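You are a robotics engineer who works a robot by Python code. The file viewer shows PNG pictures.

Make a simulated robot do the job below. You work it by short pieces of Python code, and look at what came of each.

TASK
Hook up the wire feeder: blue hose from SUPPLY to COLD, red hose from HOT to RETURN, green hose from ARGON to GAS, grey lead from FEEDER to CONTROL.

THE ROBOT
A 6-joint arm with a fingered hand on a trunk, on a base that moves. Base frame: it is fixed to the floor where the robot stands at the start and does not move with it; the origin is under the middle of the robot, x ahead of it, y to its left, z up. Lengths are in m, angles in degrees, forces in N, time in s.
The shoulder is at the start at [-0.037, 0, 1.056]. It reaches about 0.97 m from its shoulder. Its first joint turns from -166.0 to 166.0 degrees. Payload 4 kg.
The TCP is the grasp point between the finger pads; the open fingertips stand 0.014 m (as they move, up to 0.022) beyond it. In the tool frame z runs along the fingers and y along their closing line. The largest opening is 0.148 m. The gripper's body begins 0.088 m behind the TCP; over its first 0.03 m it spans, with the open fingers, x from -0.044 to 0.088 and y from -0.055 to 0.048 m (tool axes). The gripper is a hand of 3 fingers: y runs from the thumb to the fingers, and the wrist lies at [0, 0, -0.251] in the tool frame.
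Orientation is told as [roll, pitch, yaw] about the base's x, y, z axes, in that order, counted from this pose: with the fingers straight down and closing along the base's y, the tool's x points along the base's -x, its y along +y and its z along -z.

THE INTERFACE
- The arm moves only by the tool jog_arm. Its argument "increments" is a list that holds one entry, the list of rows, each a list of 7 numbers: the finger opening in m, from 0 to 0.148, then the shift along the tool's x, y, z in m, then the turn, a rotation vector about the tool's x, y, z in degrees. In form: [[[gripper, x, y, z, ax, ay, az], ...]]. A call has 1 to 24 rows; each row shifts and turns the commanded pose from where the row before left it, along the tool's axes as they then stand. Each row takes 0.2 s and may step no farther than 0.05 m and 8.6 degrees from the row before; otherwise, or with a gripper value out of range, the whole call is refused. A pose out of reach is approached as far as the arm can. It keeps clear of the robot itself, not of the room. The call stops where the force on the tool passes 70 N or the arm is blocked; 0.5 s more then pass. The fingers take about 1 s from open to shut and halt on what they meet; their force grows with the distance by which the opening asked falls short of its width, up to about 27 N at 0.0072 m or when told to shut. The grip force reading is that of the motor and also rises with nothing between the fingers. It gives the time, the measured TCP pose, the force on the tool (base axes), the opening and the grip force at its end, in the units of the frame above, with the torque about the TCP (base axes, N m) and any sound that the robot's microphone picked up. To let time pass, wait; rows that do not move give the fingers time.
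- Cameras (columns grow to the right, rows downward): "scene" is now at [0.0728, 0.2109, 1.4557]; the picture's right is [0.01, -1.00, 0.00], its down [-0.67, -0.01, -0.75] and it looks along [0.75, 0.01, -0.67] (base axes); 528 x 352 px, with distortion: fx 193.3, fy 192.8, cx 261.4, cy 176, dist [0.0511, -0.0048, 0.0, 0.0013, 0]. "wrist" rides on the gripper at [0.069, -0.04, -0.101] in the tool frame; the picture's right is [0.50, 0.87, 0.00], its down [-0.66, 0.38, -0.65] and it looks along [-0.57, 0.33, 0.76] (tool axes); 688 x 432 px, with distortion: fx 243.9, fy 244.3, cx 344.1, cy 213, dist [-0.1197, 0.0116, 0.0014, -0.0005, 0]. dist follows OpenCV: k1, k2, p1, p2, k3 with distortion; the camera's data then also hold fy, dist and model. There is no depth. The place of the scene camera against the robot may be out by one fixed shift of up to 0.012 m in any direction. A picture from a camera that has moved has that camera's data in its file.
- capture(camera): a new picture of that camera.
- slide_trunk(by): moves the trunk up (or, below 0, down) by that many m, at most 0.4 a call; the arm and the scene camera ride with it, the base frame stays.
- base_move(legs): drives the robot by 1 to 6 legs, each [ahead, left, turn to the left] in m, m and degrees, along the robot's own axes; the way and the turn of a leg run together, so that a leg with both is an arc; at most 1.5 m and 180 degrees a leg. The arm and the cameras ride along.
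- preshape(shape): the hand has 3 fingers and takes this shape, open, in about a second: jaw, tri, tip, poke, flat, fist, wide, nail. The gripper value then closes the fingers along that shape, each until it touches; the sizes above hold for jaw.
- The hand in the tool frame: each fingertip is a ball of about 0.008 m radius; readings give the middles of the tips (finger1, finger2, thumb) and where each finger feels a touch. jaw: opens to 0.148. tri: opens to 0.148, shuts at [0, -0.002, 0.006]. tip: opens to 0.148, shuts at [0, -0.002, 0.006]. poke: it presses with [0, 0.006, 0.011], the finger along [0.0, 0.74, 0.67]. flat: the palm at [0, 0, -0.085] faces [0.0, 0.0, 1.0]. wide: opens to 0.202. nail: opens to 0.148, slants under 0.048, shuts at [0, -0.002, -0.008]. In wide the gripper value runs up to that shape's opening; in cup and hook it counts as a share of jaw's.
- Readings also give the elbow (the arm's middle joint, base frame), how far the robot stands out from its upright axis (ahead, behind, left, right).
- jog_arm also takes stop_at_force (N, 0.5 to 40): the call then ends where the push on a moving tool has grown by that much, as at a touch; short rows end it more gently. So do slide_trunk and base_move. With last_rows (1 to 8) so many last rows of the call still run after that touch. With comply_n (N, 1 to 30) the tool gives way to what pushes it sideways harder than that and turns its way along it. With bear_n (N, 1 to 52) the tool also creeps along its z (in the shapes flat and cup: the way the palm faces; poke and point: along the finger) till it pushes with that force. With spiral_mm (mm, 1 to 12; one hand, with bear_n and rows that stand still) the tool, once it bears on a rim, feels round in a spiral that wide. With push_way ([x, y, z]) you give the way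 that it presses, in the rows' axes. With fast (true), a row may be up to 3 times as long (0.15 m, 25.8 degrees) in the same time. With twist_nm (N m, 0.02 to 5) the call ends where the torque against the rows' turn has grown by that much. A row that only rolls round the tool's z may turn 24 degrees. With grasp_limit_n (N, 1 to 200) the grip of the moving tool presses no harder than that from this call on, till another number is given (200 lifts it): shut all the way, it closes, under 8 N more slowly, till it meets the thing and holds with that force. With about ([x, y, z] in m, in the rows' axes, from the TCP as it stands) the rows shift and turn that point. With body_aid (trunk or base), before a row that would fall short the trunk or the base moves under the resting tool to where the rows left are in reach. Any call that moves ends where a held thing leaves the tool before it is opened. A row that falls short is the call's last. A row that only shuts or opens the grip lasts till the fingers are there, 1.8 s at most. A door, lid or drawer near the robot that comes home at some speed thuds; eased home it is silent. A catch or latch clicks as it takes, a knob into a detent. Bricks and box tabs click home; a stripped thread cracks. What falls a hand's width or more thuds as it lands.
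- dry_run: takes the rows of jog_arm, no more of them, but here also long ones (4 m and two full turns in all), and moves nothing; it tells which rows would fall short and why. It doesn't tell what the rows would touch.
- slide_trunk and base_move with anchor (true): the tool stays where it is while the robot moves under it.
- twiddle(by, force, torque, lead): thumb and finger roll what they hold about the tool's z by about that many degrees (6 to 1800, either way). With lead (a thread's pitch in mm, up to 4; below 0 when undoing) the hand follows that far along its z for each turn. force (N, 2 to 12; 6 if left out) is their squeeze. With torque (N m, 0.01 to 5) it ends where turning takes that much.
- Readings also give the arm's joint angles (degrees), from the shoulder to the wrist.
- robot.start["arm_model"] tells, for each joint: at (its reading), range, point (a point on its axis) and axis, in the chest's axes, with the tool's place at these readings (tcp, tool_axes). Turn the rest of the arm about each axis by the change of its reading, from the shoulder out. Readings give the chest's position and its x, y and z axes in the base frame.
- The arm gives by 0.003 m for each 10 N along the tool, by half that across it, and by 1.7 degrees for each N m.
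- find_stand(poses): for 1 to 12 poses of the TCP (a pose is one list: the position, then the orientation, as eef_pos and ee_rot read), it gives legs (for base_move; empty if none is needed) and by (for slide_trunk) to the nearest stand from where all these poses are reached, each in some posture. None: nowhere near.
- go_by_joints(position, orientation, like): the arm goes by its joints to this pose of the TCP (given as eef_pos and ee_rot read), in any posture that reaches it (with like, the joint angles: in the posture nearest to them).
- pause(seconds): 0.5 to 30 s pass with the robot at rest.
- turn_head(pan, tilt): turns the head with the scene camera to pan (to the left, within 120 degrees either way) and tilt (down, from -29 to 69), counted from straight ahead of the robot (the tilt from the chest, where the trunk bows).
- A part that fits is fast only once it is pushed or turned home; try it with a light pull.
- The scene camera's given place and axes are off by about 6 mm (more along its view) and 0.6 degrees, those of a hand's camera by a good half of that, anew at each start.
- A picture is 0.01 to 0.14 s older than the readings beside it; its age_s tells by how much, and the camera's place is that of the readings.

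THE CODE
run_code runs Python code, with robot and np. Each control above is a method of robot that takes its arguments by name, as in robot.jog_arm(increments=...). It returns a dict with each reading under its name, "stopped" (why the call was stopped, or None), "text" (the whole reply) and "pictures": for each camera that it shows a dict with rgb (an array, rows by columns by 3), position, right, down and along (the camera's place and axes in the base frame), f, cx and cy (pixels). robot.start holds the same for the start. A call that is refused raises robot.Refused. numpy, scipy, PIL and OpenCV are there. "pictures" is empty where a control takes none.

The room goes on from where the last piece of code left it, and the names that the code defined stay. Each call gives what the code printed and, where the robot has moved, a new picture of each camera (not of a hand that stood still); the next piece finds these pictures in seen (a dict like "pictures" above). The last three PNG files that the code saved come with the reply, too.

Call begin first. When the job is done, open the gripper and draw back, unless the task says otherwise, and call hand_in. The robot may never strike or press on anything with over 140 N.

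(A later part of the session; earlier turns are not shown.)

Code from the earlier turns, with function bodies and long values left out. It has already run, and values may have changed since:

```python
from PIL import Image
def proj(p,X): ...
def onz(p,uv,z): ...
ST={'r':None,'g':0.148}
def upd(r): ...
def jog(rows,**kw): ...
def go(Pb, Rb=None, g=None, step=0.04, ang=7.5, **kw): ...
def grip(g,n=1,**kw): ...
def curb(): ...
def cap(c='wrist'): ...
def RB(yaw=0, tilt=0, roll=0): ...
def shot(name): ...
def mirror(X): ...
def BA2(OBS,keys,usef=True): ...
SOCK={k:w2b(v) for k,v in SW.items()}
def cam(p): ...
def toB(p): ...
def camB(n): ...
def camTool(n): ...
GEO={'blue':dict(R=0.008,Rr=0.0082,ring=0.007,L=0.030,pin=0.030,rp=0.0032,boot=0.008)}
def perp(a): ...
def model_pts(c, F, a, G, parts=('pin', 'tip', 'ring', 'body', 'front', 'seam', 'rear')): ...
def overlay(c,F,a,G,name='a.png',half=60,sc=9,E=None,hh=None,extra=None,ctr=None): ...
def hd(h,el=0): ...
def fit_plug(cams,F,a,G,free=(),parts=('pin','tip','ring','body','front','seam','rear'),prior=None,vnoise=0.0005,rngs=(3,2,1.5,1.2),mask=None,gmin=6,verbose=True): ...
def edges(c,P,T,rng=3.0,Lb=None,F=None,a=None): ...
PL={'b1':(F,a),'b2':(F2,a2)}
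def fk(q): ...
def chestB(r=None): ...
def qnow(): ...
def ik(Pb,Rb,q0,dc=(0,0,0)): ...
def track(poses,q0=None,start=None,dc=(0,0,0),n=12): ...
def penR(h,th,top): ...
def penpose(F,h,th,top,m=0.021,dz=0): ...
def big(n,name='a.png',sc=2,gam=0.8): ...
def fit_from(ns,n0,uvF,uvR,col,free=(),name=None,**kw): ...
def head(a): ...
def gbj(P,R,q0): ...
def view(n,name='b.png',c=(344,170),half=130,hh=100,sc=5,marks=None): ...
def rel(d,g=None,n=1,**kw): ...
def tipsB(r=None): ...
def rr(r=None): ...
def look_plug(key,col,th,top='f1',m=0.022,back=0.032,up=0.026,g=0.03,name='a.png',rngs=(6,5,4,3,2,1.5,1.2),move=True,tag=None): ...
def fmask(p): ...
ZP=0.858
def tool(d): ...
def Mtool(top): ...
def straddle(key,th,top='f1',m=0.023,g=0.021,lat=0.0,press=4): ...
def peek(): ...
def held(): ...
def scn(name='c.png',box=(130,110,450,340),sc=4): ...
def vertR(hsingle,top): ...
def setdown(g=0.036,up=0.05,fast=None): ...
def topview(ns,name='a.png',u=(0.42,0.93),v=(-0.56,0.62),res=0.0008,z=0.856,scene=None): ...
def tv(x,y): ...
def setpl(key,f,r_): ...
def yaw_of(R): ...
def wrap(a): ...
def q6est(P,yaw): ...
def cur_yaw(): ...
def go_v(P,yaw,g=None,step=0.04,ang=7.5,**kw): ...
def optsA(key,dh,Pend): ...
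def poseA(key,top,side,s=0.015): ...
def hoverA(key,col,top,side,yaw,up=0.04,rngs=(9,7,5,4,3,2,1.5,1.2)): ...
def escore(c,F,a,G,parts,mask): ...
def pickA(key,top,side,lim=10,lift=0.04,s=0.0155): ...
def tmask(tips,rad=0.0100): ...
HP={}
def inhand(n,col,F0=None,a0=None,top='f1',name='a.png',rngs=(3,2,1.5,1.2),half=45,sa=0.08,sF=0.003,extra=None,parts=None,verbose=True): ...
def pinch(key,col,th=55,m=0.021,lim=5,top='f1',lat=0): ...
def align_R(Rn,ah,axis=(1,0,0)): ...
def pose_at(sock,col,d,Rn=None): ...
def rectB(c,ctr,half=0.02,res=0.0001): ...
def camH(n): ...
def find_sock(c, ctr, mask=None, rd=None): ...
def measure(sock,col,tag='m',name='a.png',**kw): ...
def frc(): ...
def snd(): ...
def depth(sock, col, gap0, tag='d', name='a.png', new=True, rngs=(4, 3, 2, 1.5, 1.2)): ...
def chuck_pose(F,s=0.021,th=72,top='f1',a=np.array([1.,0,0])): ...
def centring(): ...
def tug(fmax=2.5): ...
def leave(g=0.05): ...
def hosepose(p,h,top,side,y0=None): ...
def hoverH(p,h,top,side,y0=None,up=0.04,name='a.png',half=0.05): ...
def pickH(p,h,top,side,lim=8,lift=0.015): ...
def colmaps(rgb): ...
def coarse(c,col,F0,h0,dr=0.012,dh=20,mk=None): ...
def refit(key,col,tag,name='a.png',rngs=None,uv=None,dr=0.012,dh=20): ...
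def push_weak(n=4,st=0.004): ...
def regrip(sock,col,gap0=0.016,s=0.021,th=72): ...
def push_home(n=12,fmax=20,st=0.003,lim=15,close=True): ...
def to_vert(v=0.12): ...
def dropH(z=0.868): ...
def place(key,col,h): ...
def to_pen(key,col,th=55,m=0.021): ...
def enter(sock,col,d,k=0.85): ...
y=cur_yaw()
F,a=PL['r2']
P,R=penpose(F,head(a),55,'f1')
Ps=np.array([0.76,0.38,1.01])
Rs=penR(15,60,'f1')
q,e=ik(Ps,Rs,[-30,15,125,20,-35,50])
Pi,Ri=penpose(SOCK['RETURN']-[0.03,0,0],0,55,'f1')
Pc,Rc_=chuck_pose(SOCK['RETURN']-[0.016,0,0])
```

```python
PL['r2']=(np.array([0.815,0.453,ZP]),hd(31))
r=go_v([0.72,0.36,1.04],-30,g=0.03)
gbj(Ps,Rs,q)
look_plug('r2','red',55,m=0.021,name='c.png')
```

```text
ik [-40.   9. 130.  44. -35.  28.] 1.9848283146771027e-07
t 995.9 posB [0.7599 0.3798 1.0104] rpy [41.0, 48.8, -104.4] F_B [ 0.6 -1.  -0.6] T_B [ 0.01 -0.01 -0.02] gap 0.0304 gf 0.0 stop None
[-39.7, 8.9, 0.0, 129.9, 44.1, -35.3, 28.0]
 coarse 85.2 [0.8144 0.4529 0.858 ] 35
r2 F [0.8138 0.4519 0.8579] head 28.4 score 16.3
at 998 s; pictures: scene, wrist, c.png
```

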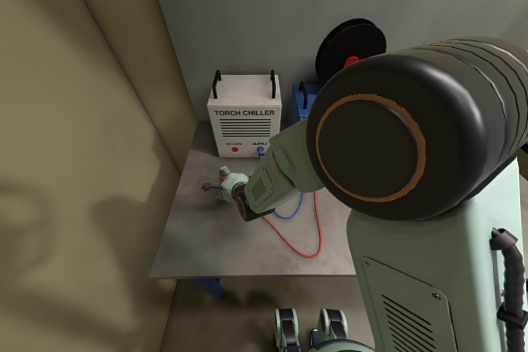

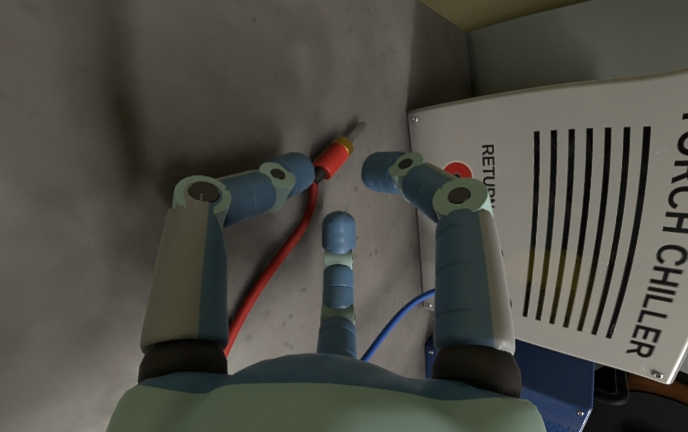

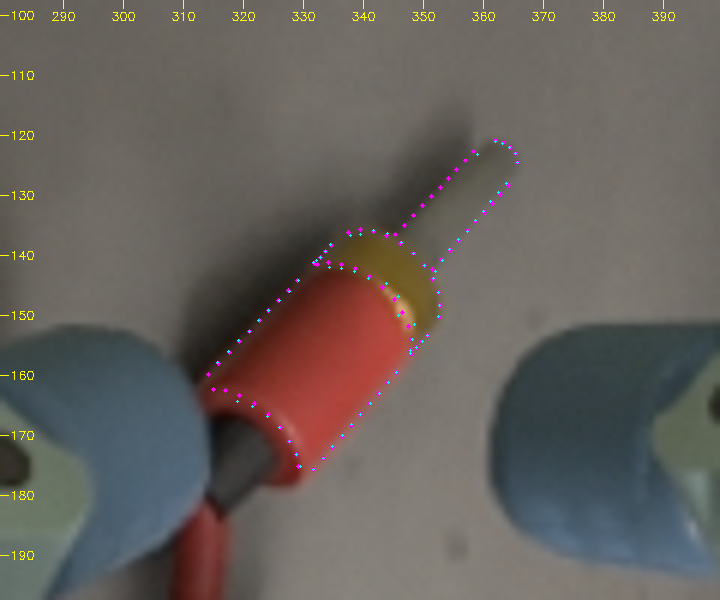

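```python
print(pinch('r2','red'))
```

```text
r [0.0183 0.0182 0.0181] z [0.0057 0.0062 0.0058] gap 0.0212 gf 0.1 t 999.7 touch None
STOP stopped in row 7: the force on the tool changed by as much as was asked; the commanded pose now lies on the row's line, as far along as the tool got
[[0.8067 0.4476 0.8816]
 [0.8008 0.4272 0.8592]
 [0.7857 0.4547 0.8593]]
r [0.0183 0.0182 0.0177] z [0.0057 0.0062 0.0061] gap 0.0212 gf 0.2 t 1003.0 touch [None, [-0.0221, 0.0075, 0.0094], [-0.0053, -0.0188, 0.0147]]
r [0.0121 0.0172 0.0152] z [0.0033 0.0057 0.0048] gap 0.0161 gf 3.4 t 1005.0 touch [None, [-0.0117, 0.0048, 0.0057], [-0.0048, -0.013, 0.01]]
 inhand theta 56.0 yaw -2.6 m 0.0242 lat -0.0013 M above axis 0.0005 tip [0.0208 0.0097 0.051 ] n 41 score 13.2
r [0.0121 0.0162 0.0165] z [0.0044 0.0061 0.0059] gap 0.0156 gf 2.2 t 1007.1 touch [None, [-0.0113, 0.003, 0.006], [-0.0024, -0.0106, 0.006]]
 inhand theta 57.5 yaw 1.1 m 0.0243 lat 0.0006 M above axis 0.0011 tip [0.0173 0.0109 0.0528] n 54 score 17.6
True
at 1007 s; pictures: scene, wrist, b.png, a.png
```

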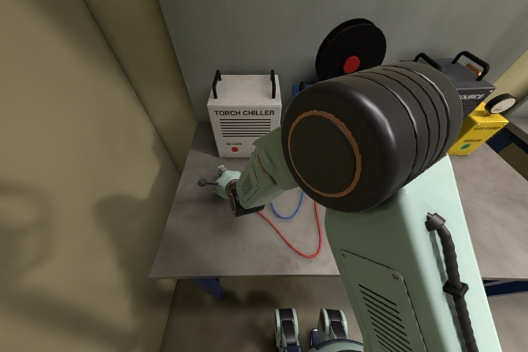

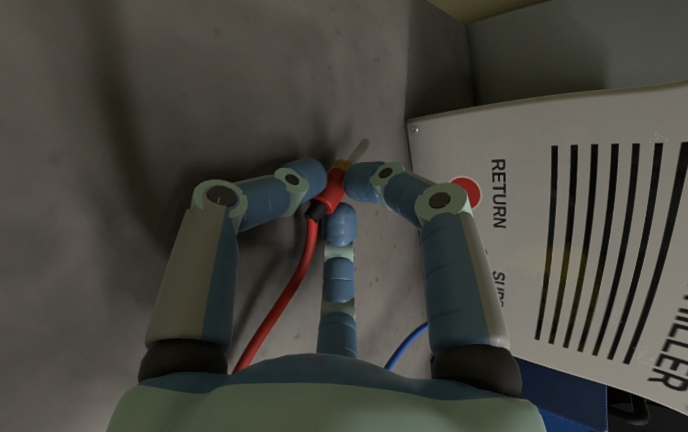

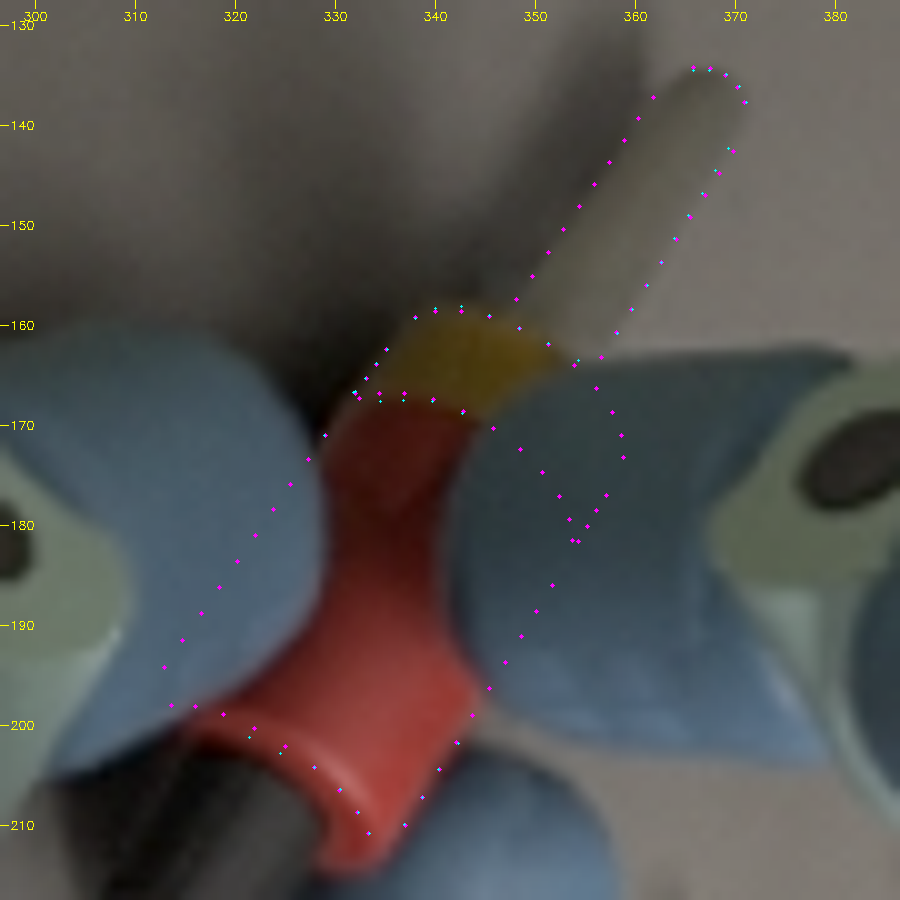

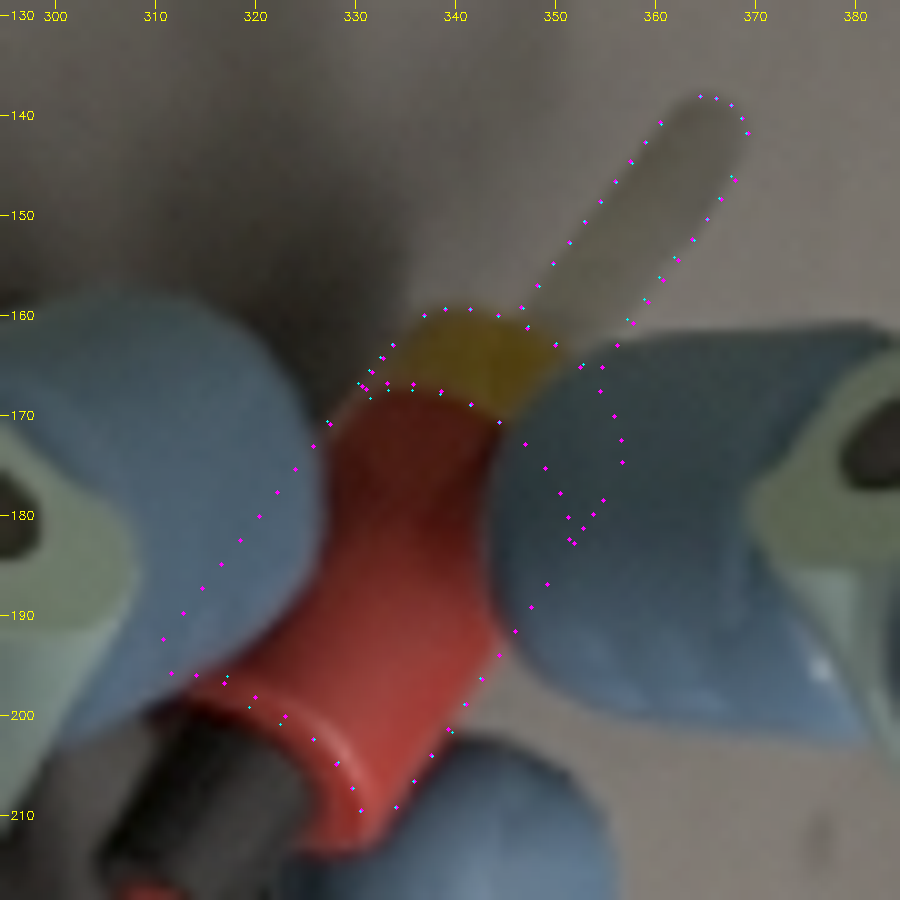

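```python
P,R=pose_at('RETURN','red',0.018)
P0,R0_=curb(); r=go([P[0]-0.01,P[1]+0.005,P0[2]+0.004],penR(14,57,'f1'),step=0.006,ang=2); print(rr())
if held():
    r=go(P,R,step=0.006,ang=2); print(rr())
    d,aw=measure('RETURN','red',name='b.png')
    if held() and np.linalg.norm(d[1:])<0.004 and 0.014<d[0]<0.022:
        r=rel([d[0]-0.004,d[1]*0.5,d[2]*0.5],n=4,stop_at_force=3); d,aw=measure('RETURN','red')
```

```text
r [0.0121 0.0162 0.0165] z [0.0044 0.0061 0.0059] gap 0.0161 gf 3.0 t 1009.4 touch [None, [-0.0117, 0.0035, 0.0059], [-0.0031, -0.0099, 0.0059]]
r [0.0121 0.0162 0.0165] z [0.0044 0.0061 0.0059] gap 0.0162 gf 3.2 t 1011.1 touch [None, [-0.0113, 0.0027, 0.0063], [-0.0027, -0.0104, 0.0059]]
 inhand theta 57.3 yaw -1.6 m 0.0254 lat -0.0006 M above axis 0.0023 tip [0.0175 0.01   0.0544] n 53 score 20.1
 hole [0.9162 0.408  0.9001] rd 0.01444 n 44 | hole-tip [ 0.0181 -0.001   0.0015] axis yaw 2.8 el 0.4 F [ 0.  -0.3 -0.3] gf 2.9
 inhand theta 56.9 yaw -2.5 m 0.0256 lat -0.0006 M above axis 0.0028 tip [0.018  0.0097 0.0546] n 50 score 19.0
 hole [0.9162 0.4077 0.9009] rd 0.01441 n 43 | hole-tip [ 0.0027 -0.0013  0.0009] axis yaw 3.7 el 0.8 F [-0.1 -0.2 -0.6] gf 3.1
at 1013 s; pictures: scene, wrist, b.png, a.png
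```

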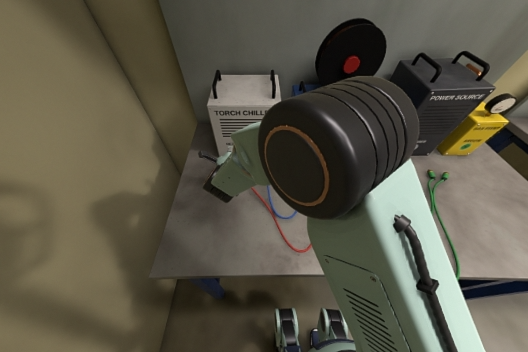

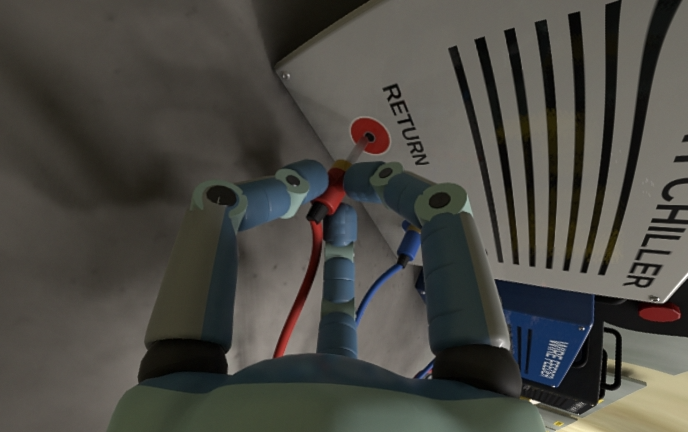

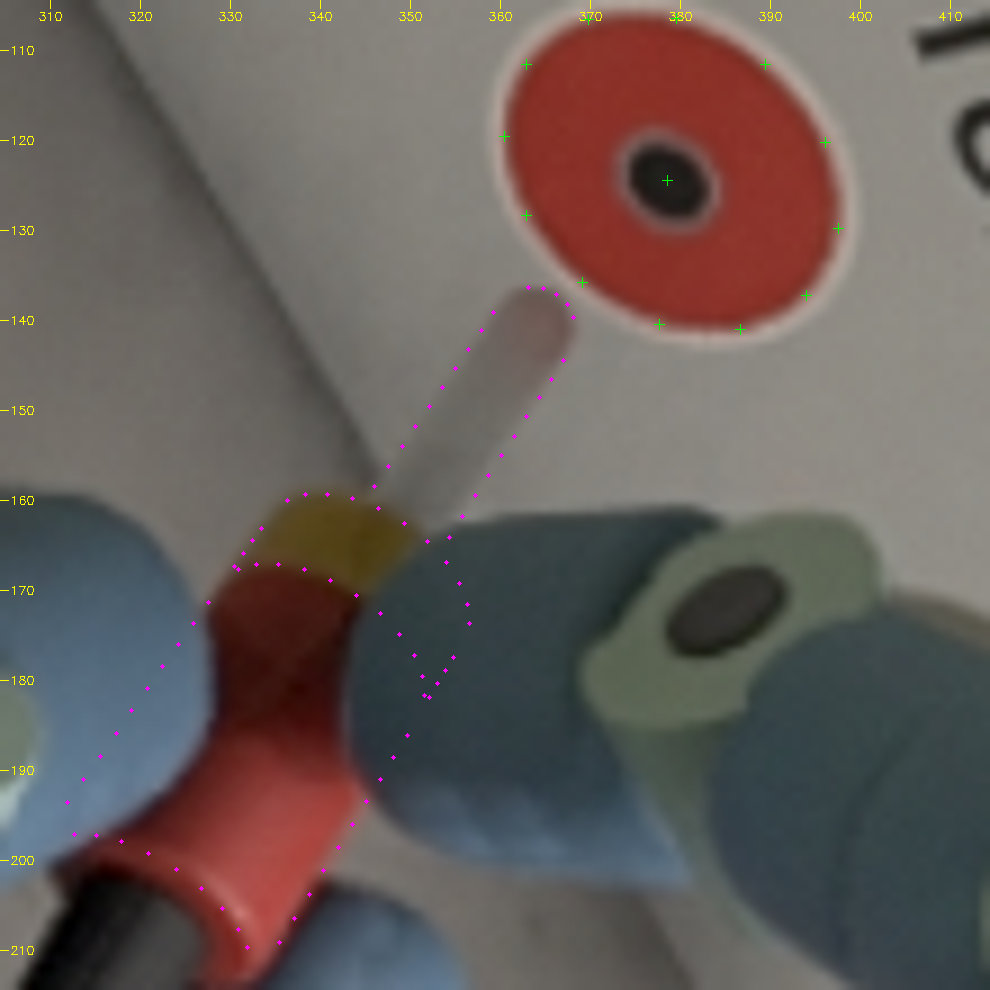

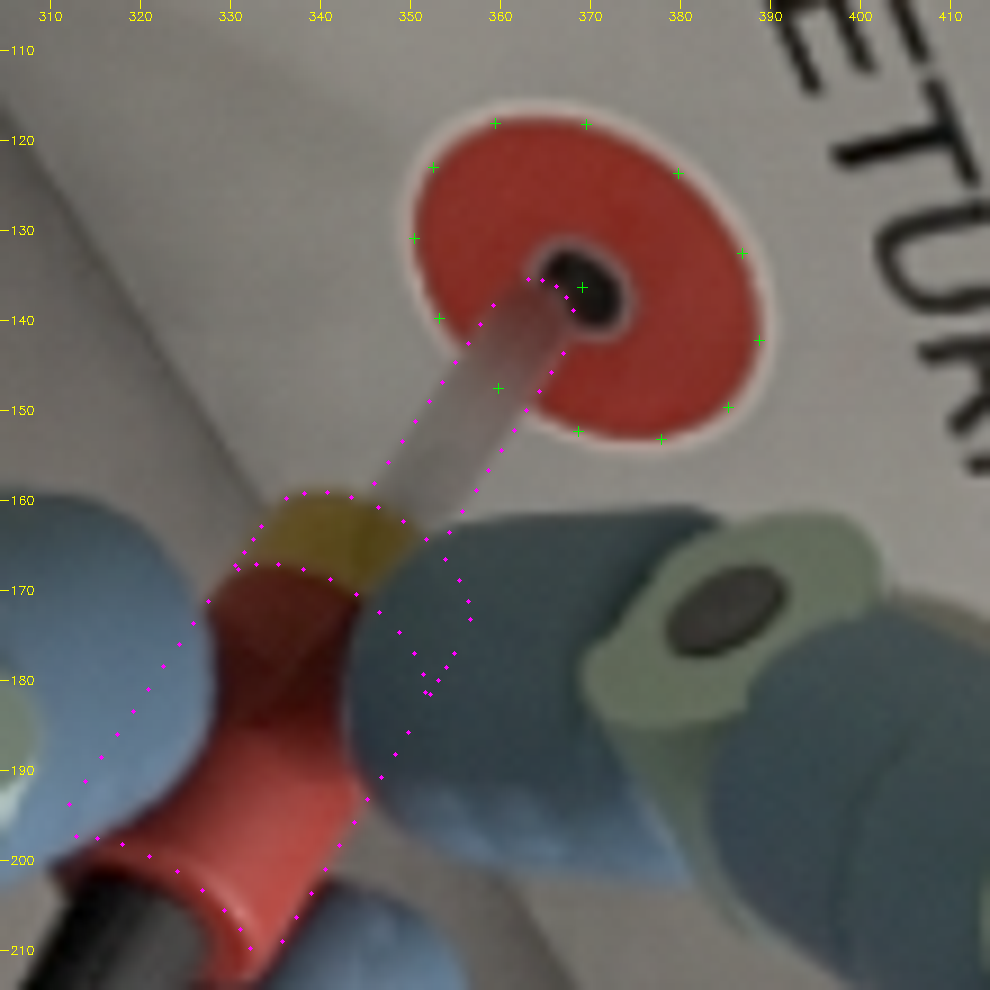

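```python
def turn_about(pt_tool,rv_b,d=(0,0,0),n=2,**kw):
    # rotate by rv_b (deg, bench axes) about a point given in the tool frame and shift it by d
    R=curb()[1]; row=[ST['g']]+[float(x) for x in R.T@np.array(d,float)/n]+[float(x) for x in R.T@np.array(rv_b,float)/n]
    return jog([row]*n,about=[float(x) for x in pt_tool],**kw)
tipt=HP['F']+GEO['red']['pin']*HP['a']
r=turn_about(tipt,[0,0,-2.5],[0,-0.0011,0.0008],stop_at_force=3)
d,aw=measure('RETURN','red',name='b.png')
if np.linalg.norm(d[1:])<0.002: d,aw=enter('RETURN','red',d,k=0.7)
```

```text
inhand theta 56.8 yaw -2.5 m 0.0257 lat -0.0005 M above axis 0.0028 tip [0.0182 0.0096 0.0545] n 49 score 18.0
 hole [0.9162 0.408  0.9003] rd 0.01432 n 43 | hole-tip [ 0.0028 -0.0004  0.0001] axis yaw 1.5 el 0.9 F [-0.2 -0.2 -0.1] gf 2.9
[0.8621 0.4082 0.9122] [-0.8 -0.3 -1. ] 3.2 None []
[0.8666 0.4074 0.913 ] [ 0.2 -1.   0.1] 2.9 None []
 inhand theta 58.2 yaw -2.0 m 0.0257 lat -0.0006 M above axis 0.0036 tip [0.0169 0.0095 0.055 ] n 44 score 18.6
 hole [0.9162 0.4078 0.9011] rd 0.01434 n 42 | hole-tip [-0.0067  0.001   0.0016] axis yaw 0.9 el -0.4 F [-0.3 -0.3 -0.1] gf 2.8
at 1018 s; pictures: scene, wrist, b.png, a.png
```

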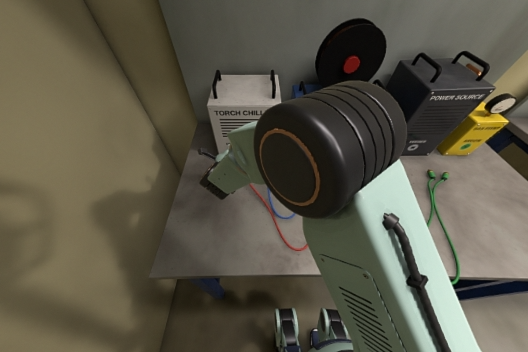

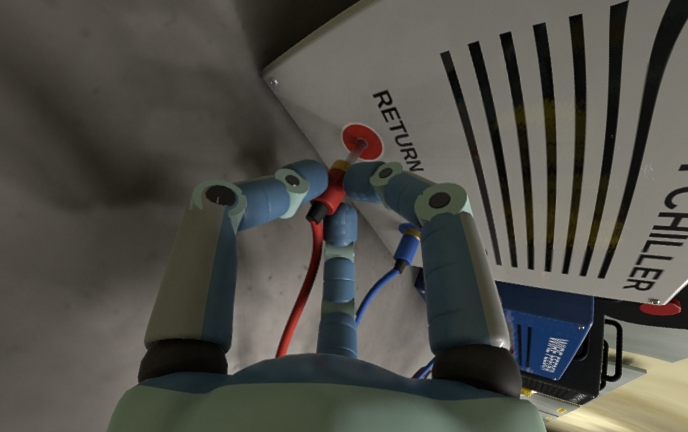

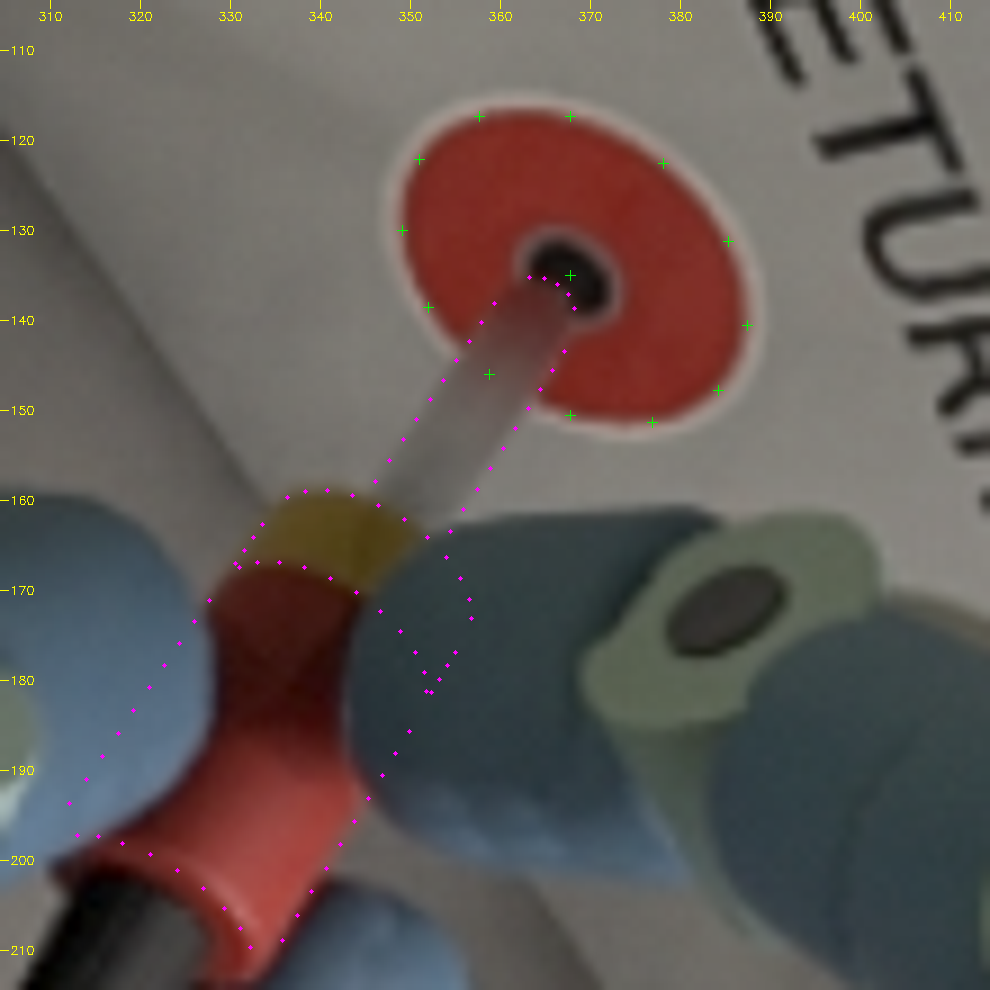

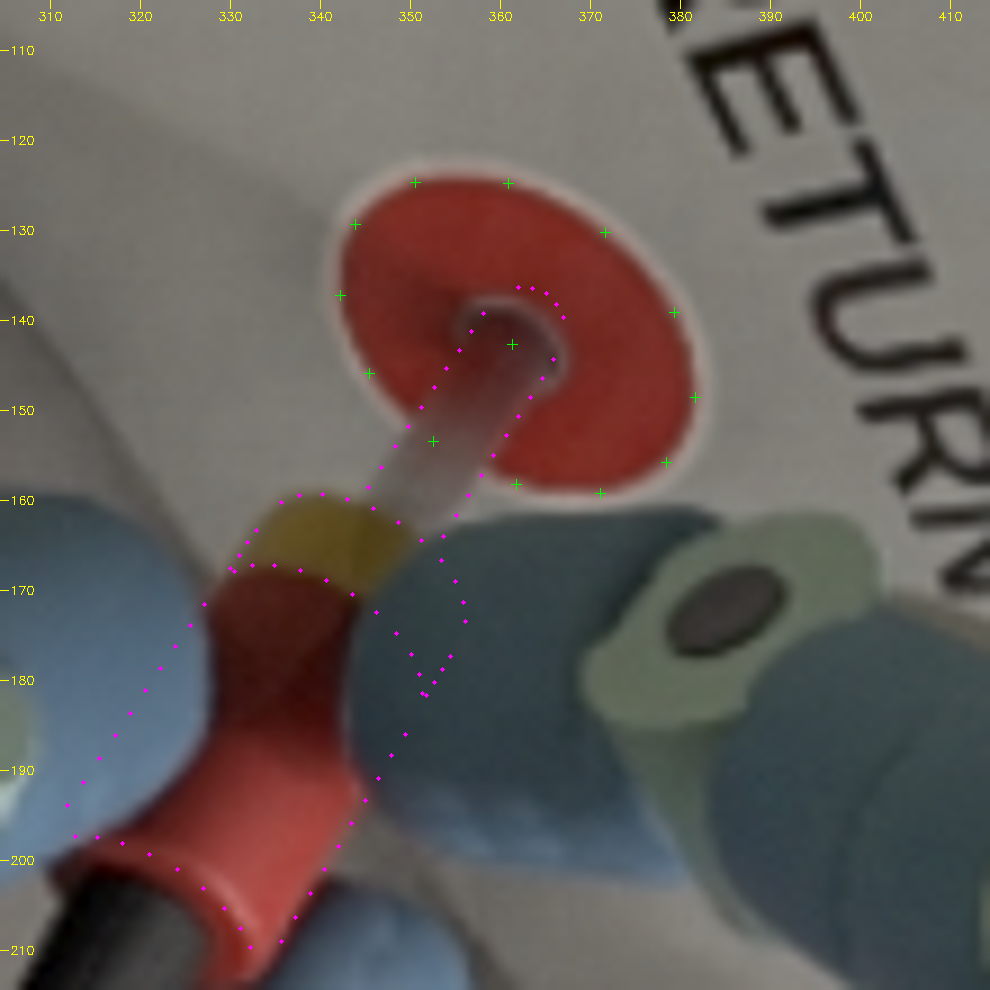

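```python
push_weak(); gp=regrip('RETURN','red',gap0=0.019)
```

```text
[0.8713 0.4075 0.9123] [0.8 0.3 0.2] 3.0 None []
[0.8736 0.4066 0.913 ] [-3.2  0.3 -0.4] 4.8 None []
r [0.0204 0.021  0.021 ] z [0.0065 0.0057 0.0061] gap 0.0253 gf 0.0 t 1023.5 touch None [0.4 0.4 0.5]
 hole [0.9162 0.4078 0.9015] n 28 gap 0.0194 F [0.8967 0.4079 0.9004] yaw 0.2 el 2.3 score 25.0
None [-0.8 -0.   0.1] r [0.0248 0.0257 0.0249] z [0.0066 0.006  0.0057] gap 0.0332 gf 0.1 t 1026.5 touch None
 hole [0.9162 0.408  0.9006] n 27 gap 0.0175 F [0.8987 0.4072 0.8988] yaw 2.9 el 5.8 score 23.5
 tips s [0.0133 0.0305 0.0281] rad [0.026  0.0207 0.026 ] centre off [-0.0005  0.0031  0.0031]
at 1027 s; pictures: scene, wrist, b.png, a.png
```

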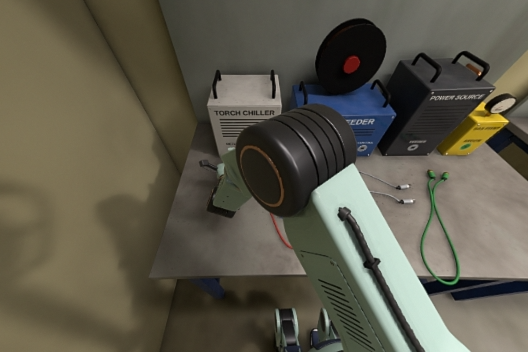

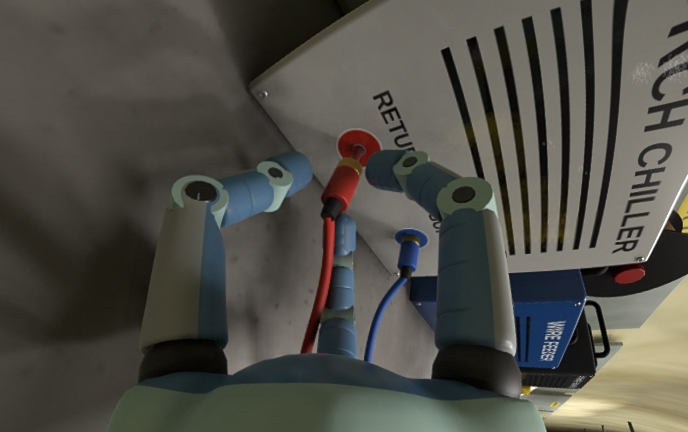

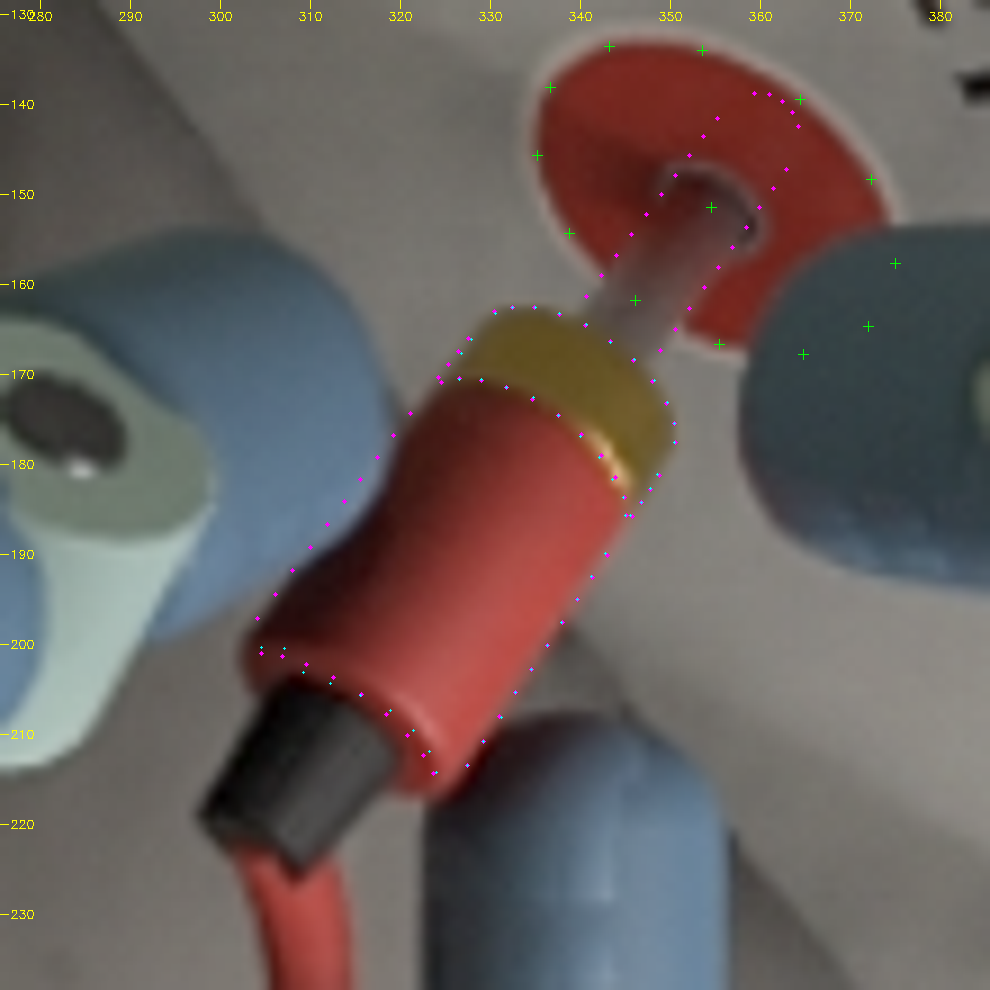

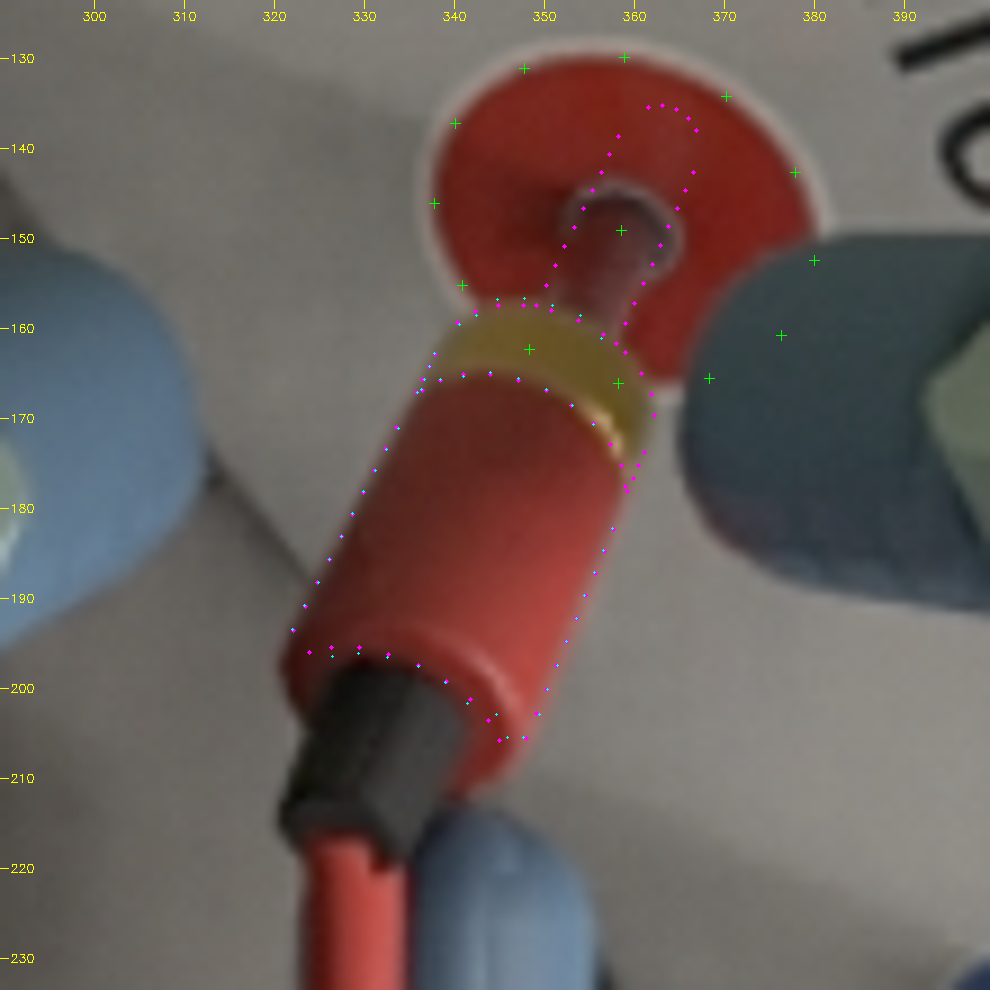

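```python
r=rel([0.002,-0.0007,-0.0007],n=1)
got=push_home()
if got:
    if frc()[0]>-15: r=rel([0.002,0,0],n=2,stop_at_force=15); print(curb()[0],frc())
    tug(); r=grip(0.034,4); gp=depth('RETURN','red',0.001)
```

```text
r [0.0133 0.0142 0.0136] z [0.0059 0.0064 0.0056] gap 0.0098 gf 11.0 t 1029.9 touch [[0.007, 0.0032, 0.0075], [-0.0066, 0.0046, 0.0056], [-0.0008, -0.0074, 0.0048]] [-0.3  0.5  0.7]
[0.8725 0.4085 0.9036] [-3.9  0.8  1. ] 15.4 None []
[0.8745 0.4068 0.9023] [-3.   0.3  0.6] 15.1 None []
[0.8762 0.4068 0.9016] [-3.4  0.4  0.8] 14.7 None []
[0.88   0.4077 0.9021] [-5.7 -0.1  0.4] 15.3 None []
[0.8806 0.4066 0.903 ] [-9.7 -0.3 -0.3] 15.0 None []
[0.8822 0.4071 0.9023] [-13.1   0.3  -0.7] 15.1 None []
[0.8864 0.407  0.9046] [-9.6  0.4  0.3] 14.8 None []
[0.8891 0.4066 0.9034] [-9.7 -0.4  1.1] 15.4 None []
[0.8912 0.408  0.9032] [-10.5  -0.5   0.9] 16.0 None [('heard', 'snap')]
[0.8923 0.4071 0.9022] [-15.5  -0.2   0. ] 15.0 None []
  tug [0.892  0.4068 0.9021] [-8.5  1.5  0.9] []
  tug [0.8929 0.4067 0.9024] [-1.3  3.   0.5] []
  tug [0.8926 0.4066 0.9023] [2.4 1.8 0.1] []
  tug [0.8925 0.4068 0.9023] [2.4 0.9 0.7] []
  tug [0.8913 0.4067 0.9031] [3.6 3.6 0.8] []
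 hole [0.9162 0.4082 0.9001] n 24 gap 0.0001 F [0.916  0.408  0.8999] yaw 2.9 el 2.0 score 16.7
at 1046 s; pictures: scene, wrist, a.png
```

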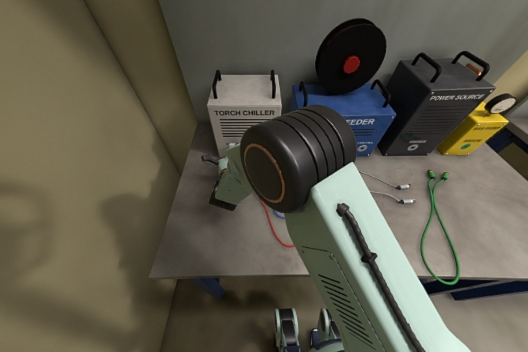

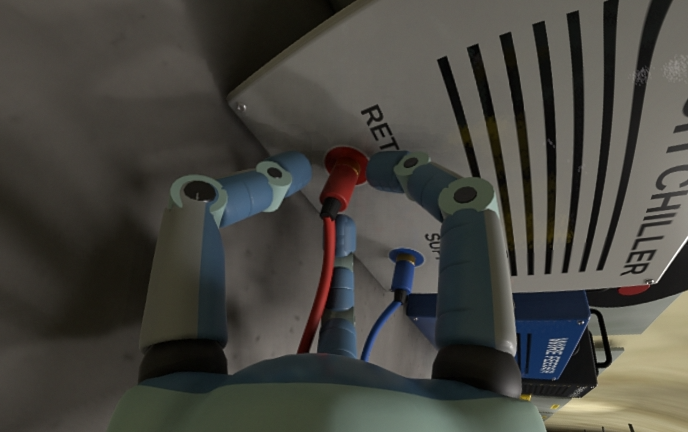

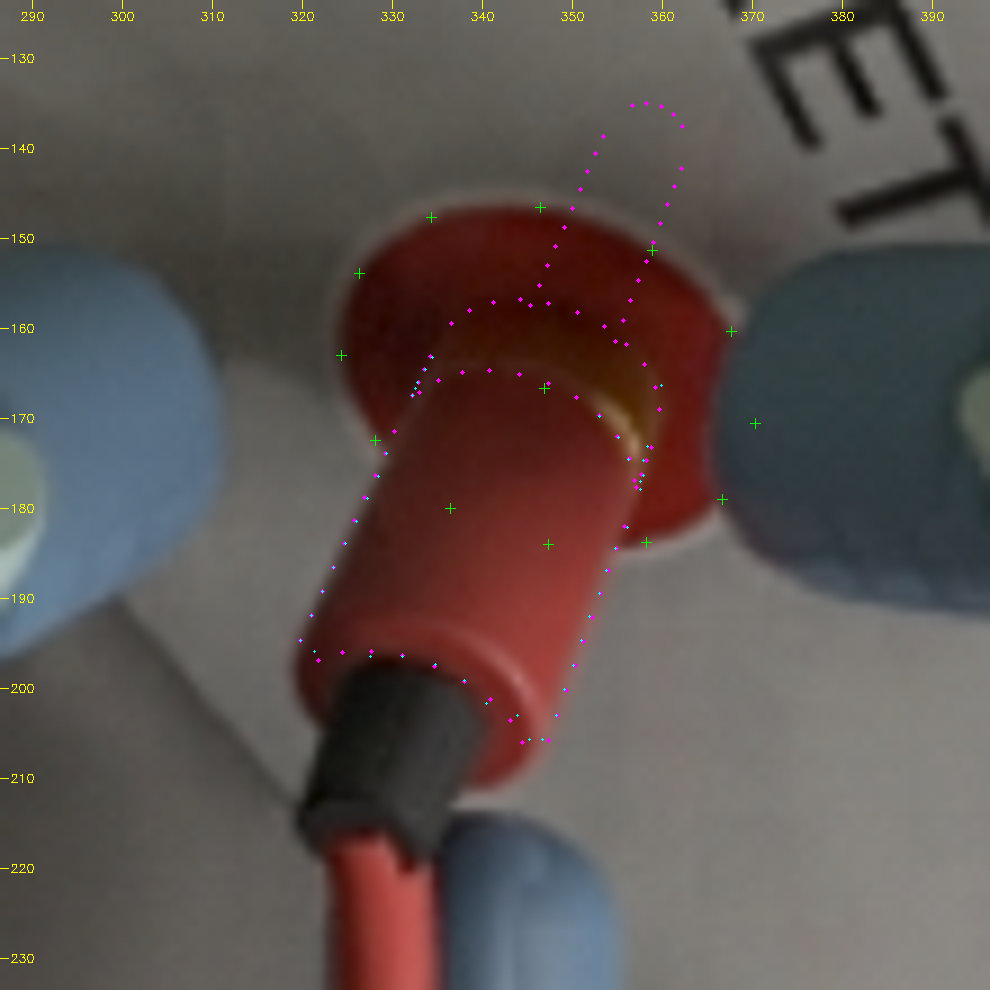

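```python
r=leave(g=0.04)
if not r['stopped']:
    r=go([0.76,0.34,1.03],penR(5,55,'f1'),g=0.1,step=0.04)
    gbj([0.66,0.12,1.05],RB(-30,0),[-10,5,110,0,60,-60])
    r=upd(robot.turn_head(pan=-35,tilt=69)); p=cap('scene'); print(chestB()[0], r['stands out'], r['robot x, y, heading'])
    im=Image.fromarray((255*(p['rgb']/255.)**0.7).astype(np.uint8)).resize((528*2,352*2),Image.BICUBIC); im.save('a.png'); SC=p
```

```text
None [ 0.   0.1 -0.1]
ik [ -3.  -4. 111.  -1.  63. -57.] 3.7716624832440355e-08
t 1053.3 posB [0.6592 0.1194 1.0502] rpy [-0.1, 0.0, -18.3] F_B [-0.2 -0.6  0.8] T_B [ 0.01 -0.02  0.01] gap 0.0994 gf 0.1 stop None
[-3.6, -4.1, 0.0, 111.0, -0.8, 63.0, -57.0]
[0.2278 0.1041 1.0608] [0.446, 0.307, 0.343, 0.26] [0.2667, 0.1598, 10.9]
at 1055 s; pictures: scene, wrist, a.png
```

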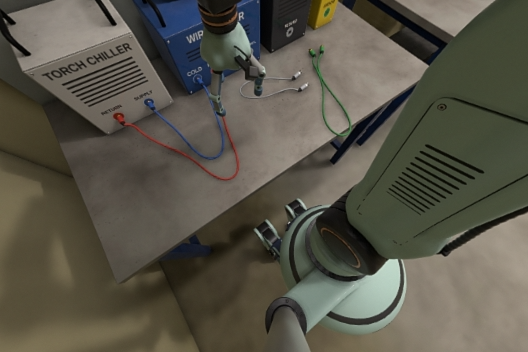

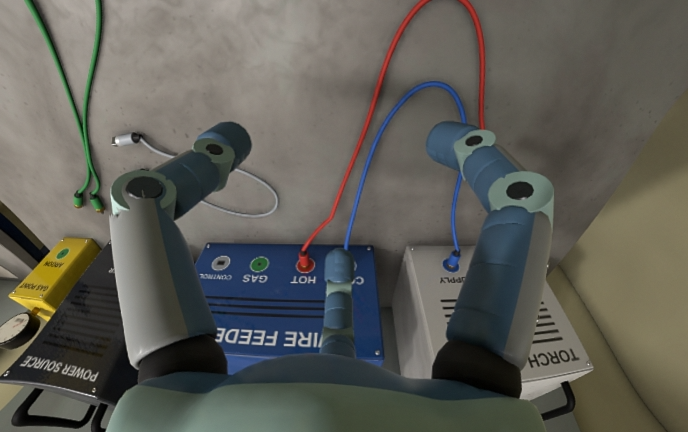

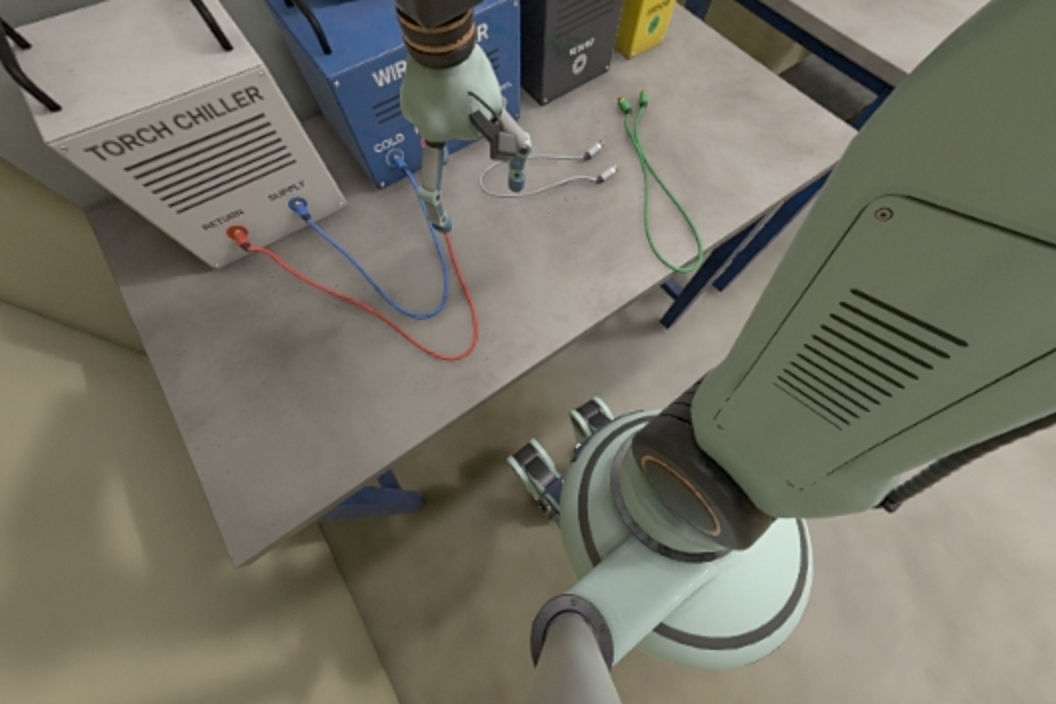

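```python
c=toB(SC); print('right leg foot',onz(c,(333,164),0.0),'left foot',onz(c,(210,250),0.0),'table right front corner',onz(c,(429,66),0.85),'wheel',onz(c,(257,230),0.2))
r=upd(robot.turn_head(pan=0,tilt=52))
r=upd(robot.base_move(legs=[[-0.03,-0.36,0]])); print(r['stopped'],r['robot x, y, heading'],chestB()[0],curb()[0])
```

```text
right leg foot [ 0.5196 -0.5697  0.    ] left foot [0.5358 0.5538 0.    ] table right front corner [ 0.4958 -0.6333  0.85  ] wheel [0.4367 0.228  0.2   ]
None [0.3088, -0.1991, 11.1] [ 0.1945 -0.2537  1.0614] [ 0.6254 -0.2378  1.0496]
at 1060 s; pictures: scene, wrist
```

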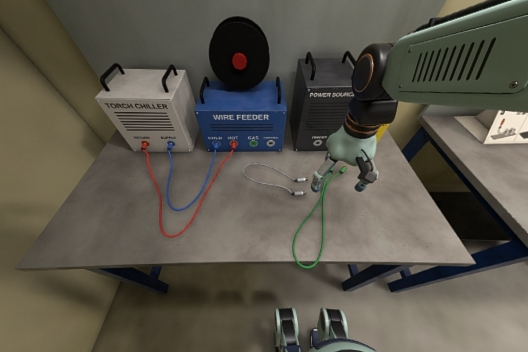

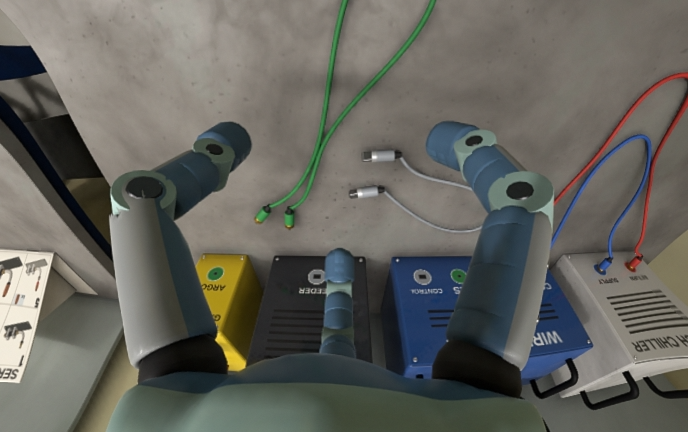

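```python
r=go_v([0.72,-0.30,0.94],-30,g=0.148); shot('g1'); 
r=go_v([0.79,-0.37,0.95],-30,g=0.148); shot('g2'); 
r=go_v([0.60,-0.25,0.97],-30,g=0.148); shot('g3')
topview(['g1','g2','g3'],u=(0.45,0.93),v=(-0.6,0.1),res=0.0005)
view('g1','b.png',c=(330,170),half=130,hh=110,sc=4)
for t in('g1','g2'):
    H,rd,n=find_sock(camB(t),SOCK['ARGON']); print(t,H,rd,n,proj(camB(t),H[None]))
view('g2','c.png',c=(300,270),half=130,hh=110,sc=4);
```

```text
g1 [ 0.9161 -0.4743  0.8998] 0.014421657046632659 18 [[203.4797 301.2893]]
g2 [ 0.9161 -0.473   0.9001] 0.014096211458423458 39 [[243.6047 266.397 ]]
at 1066 s; pictures: scene, wrist, a.png, b.png, c.png
```

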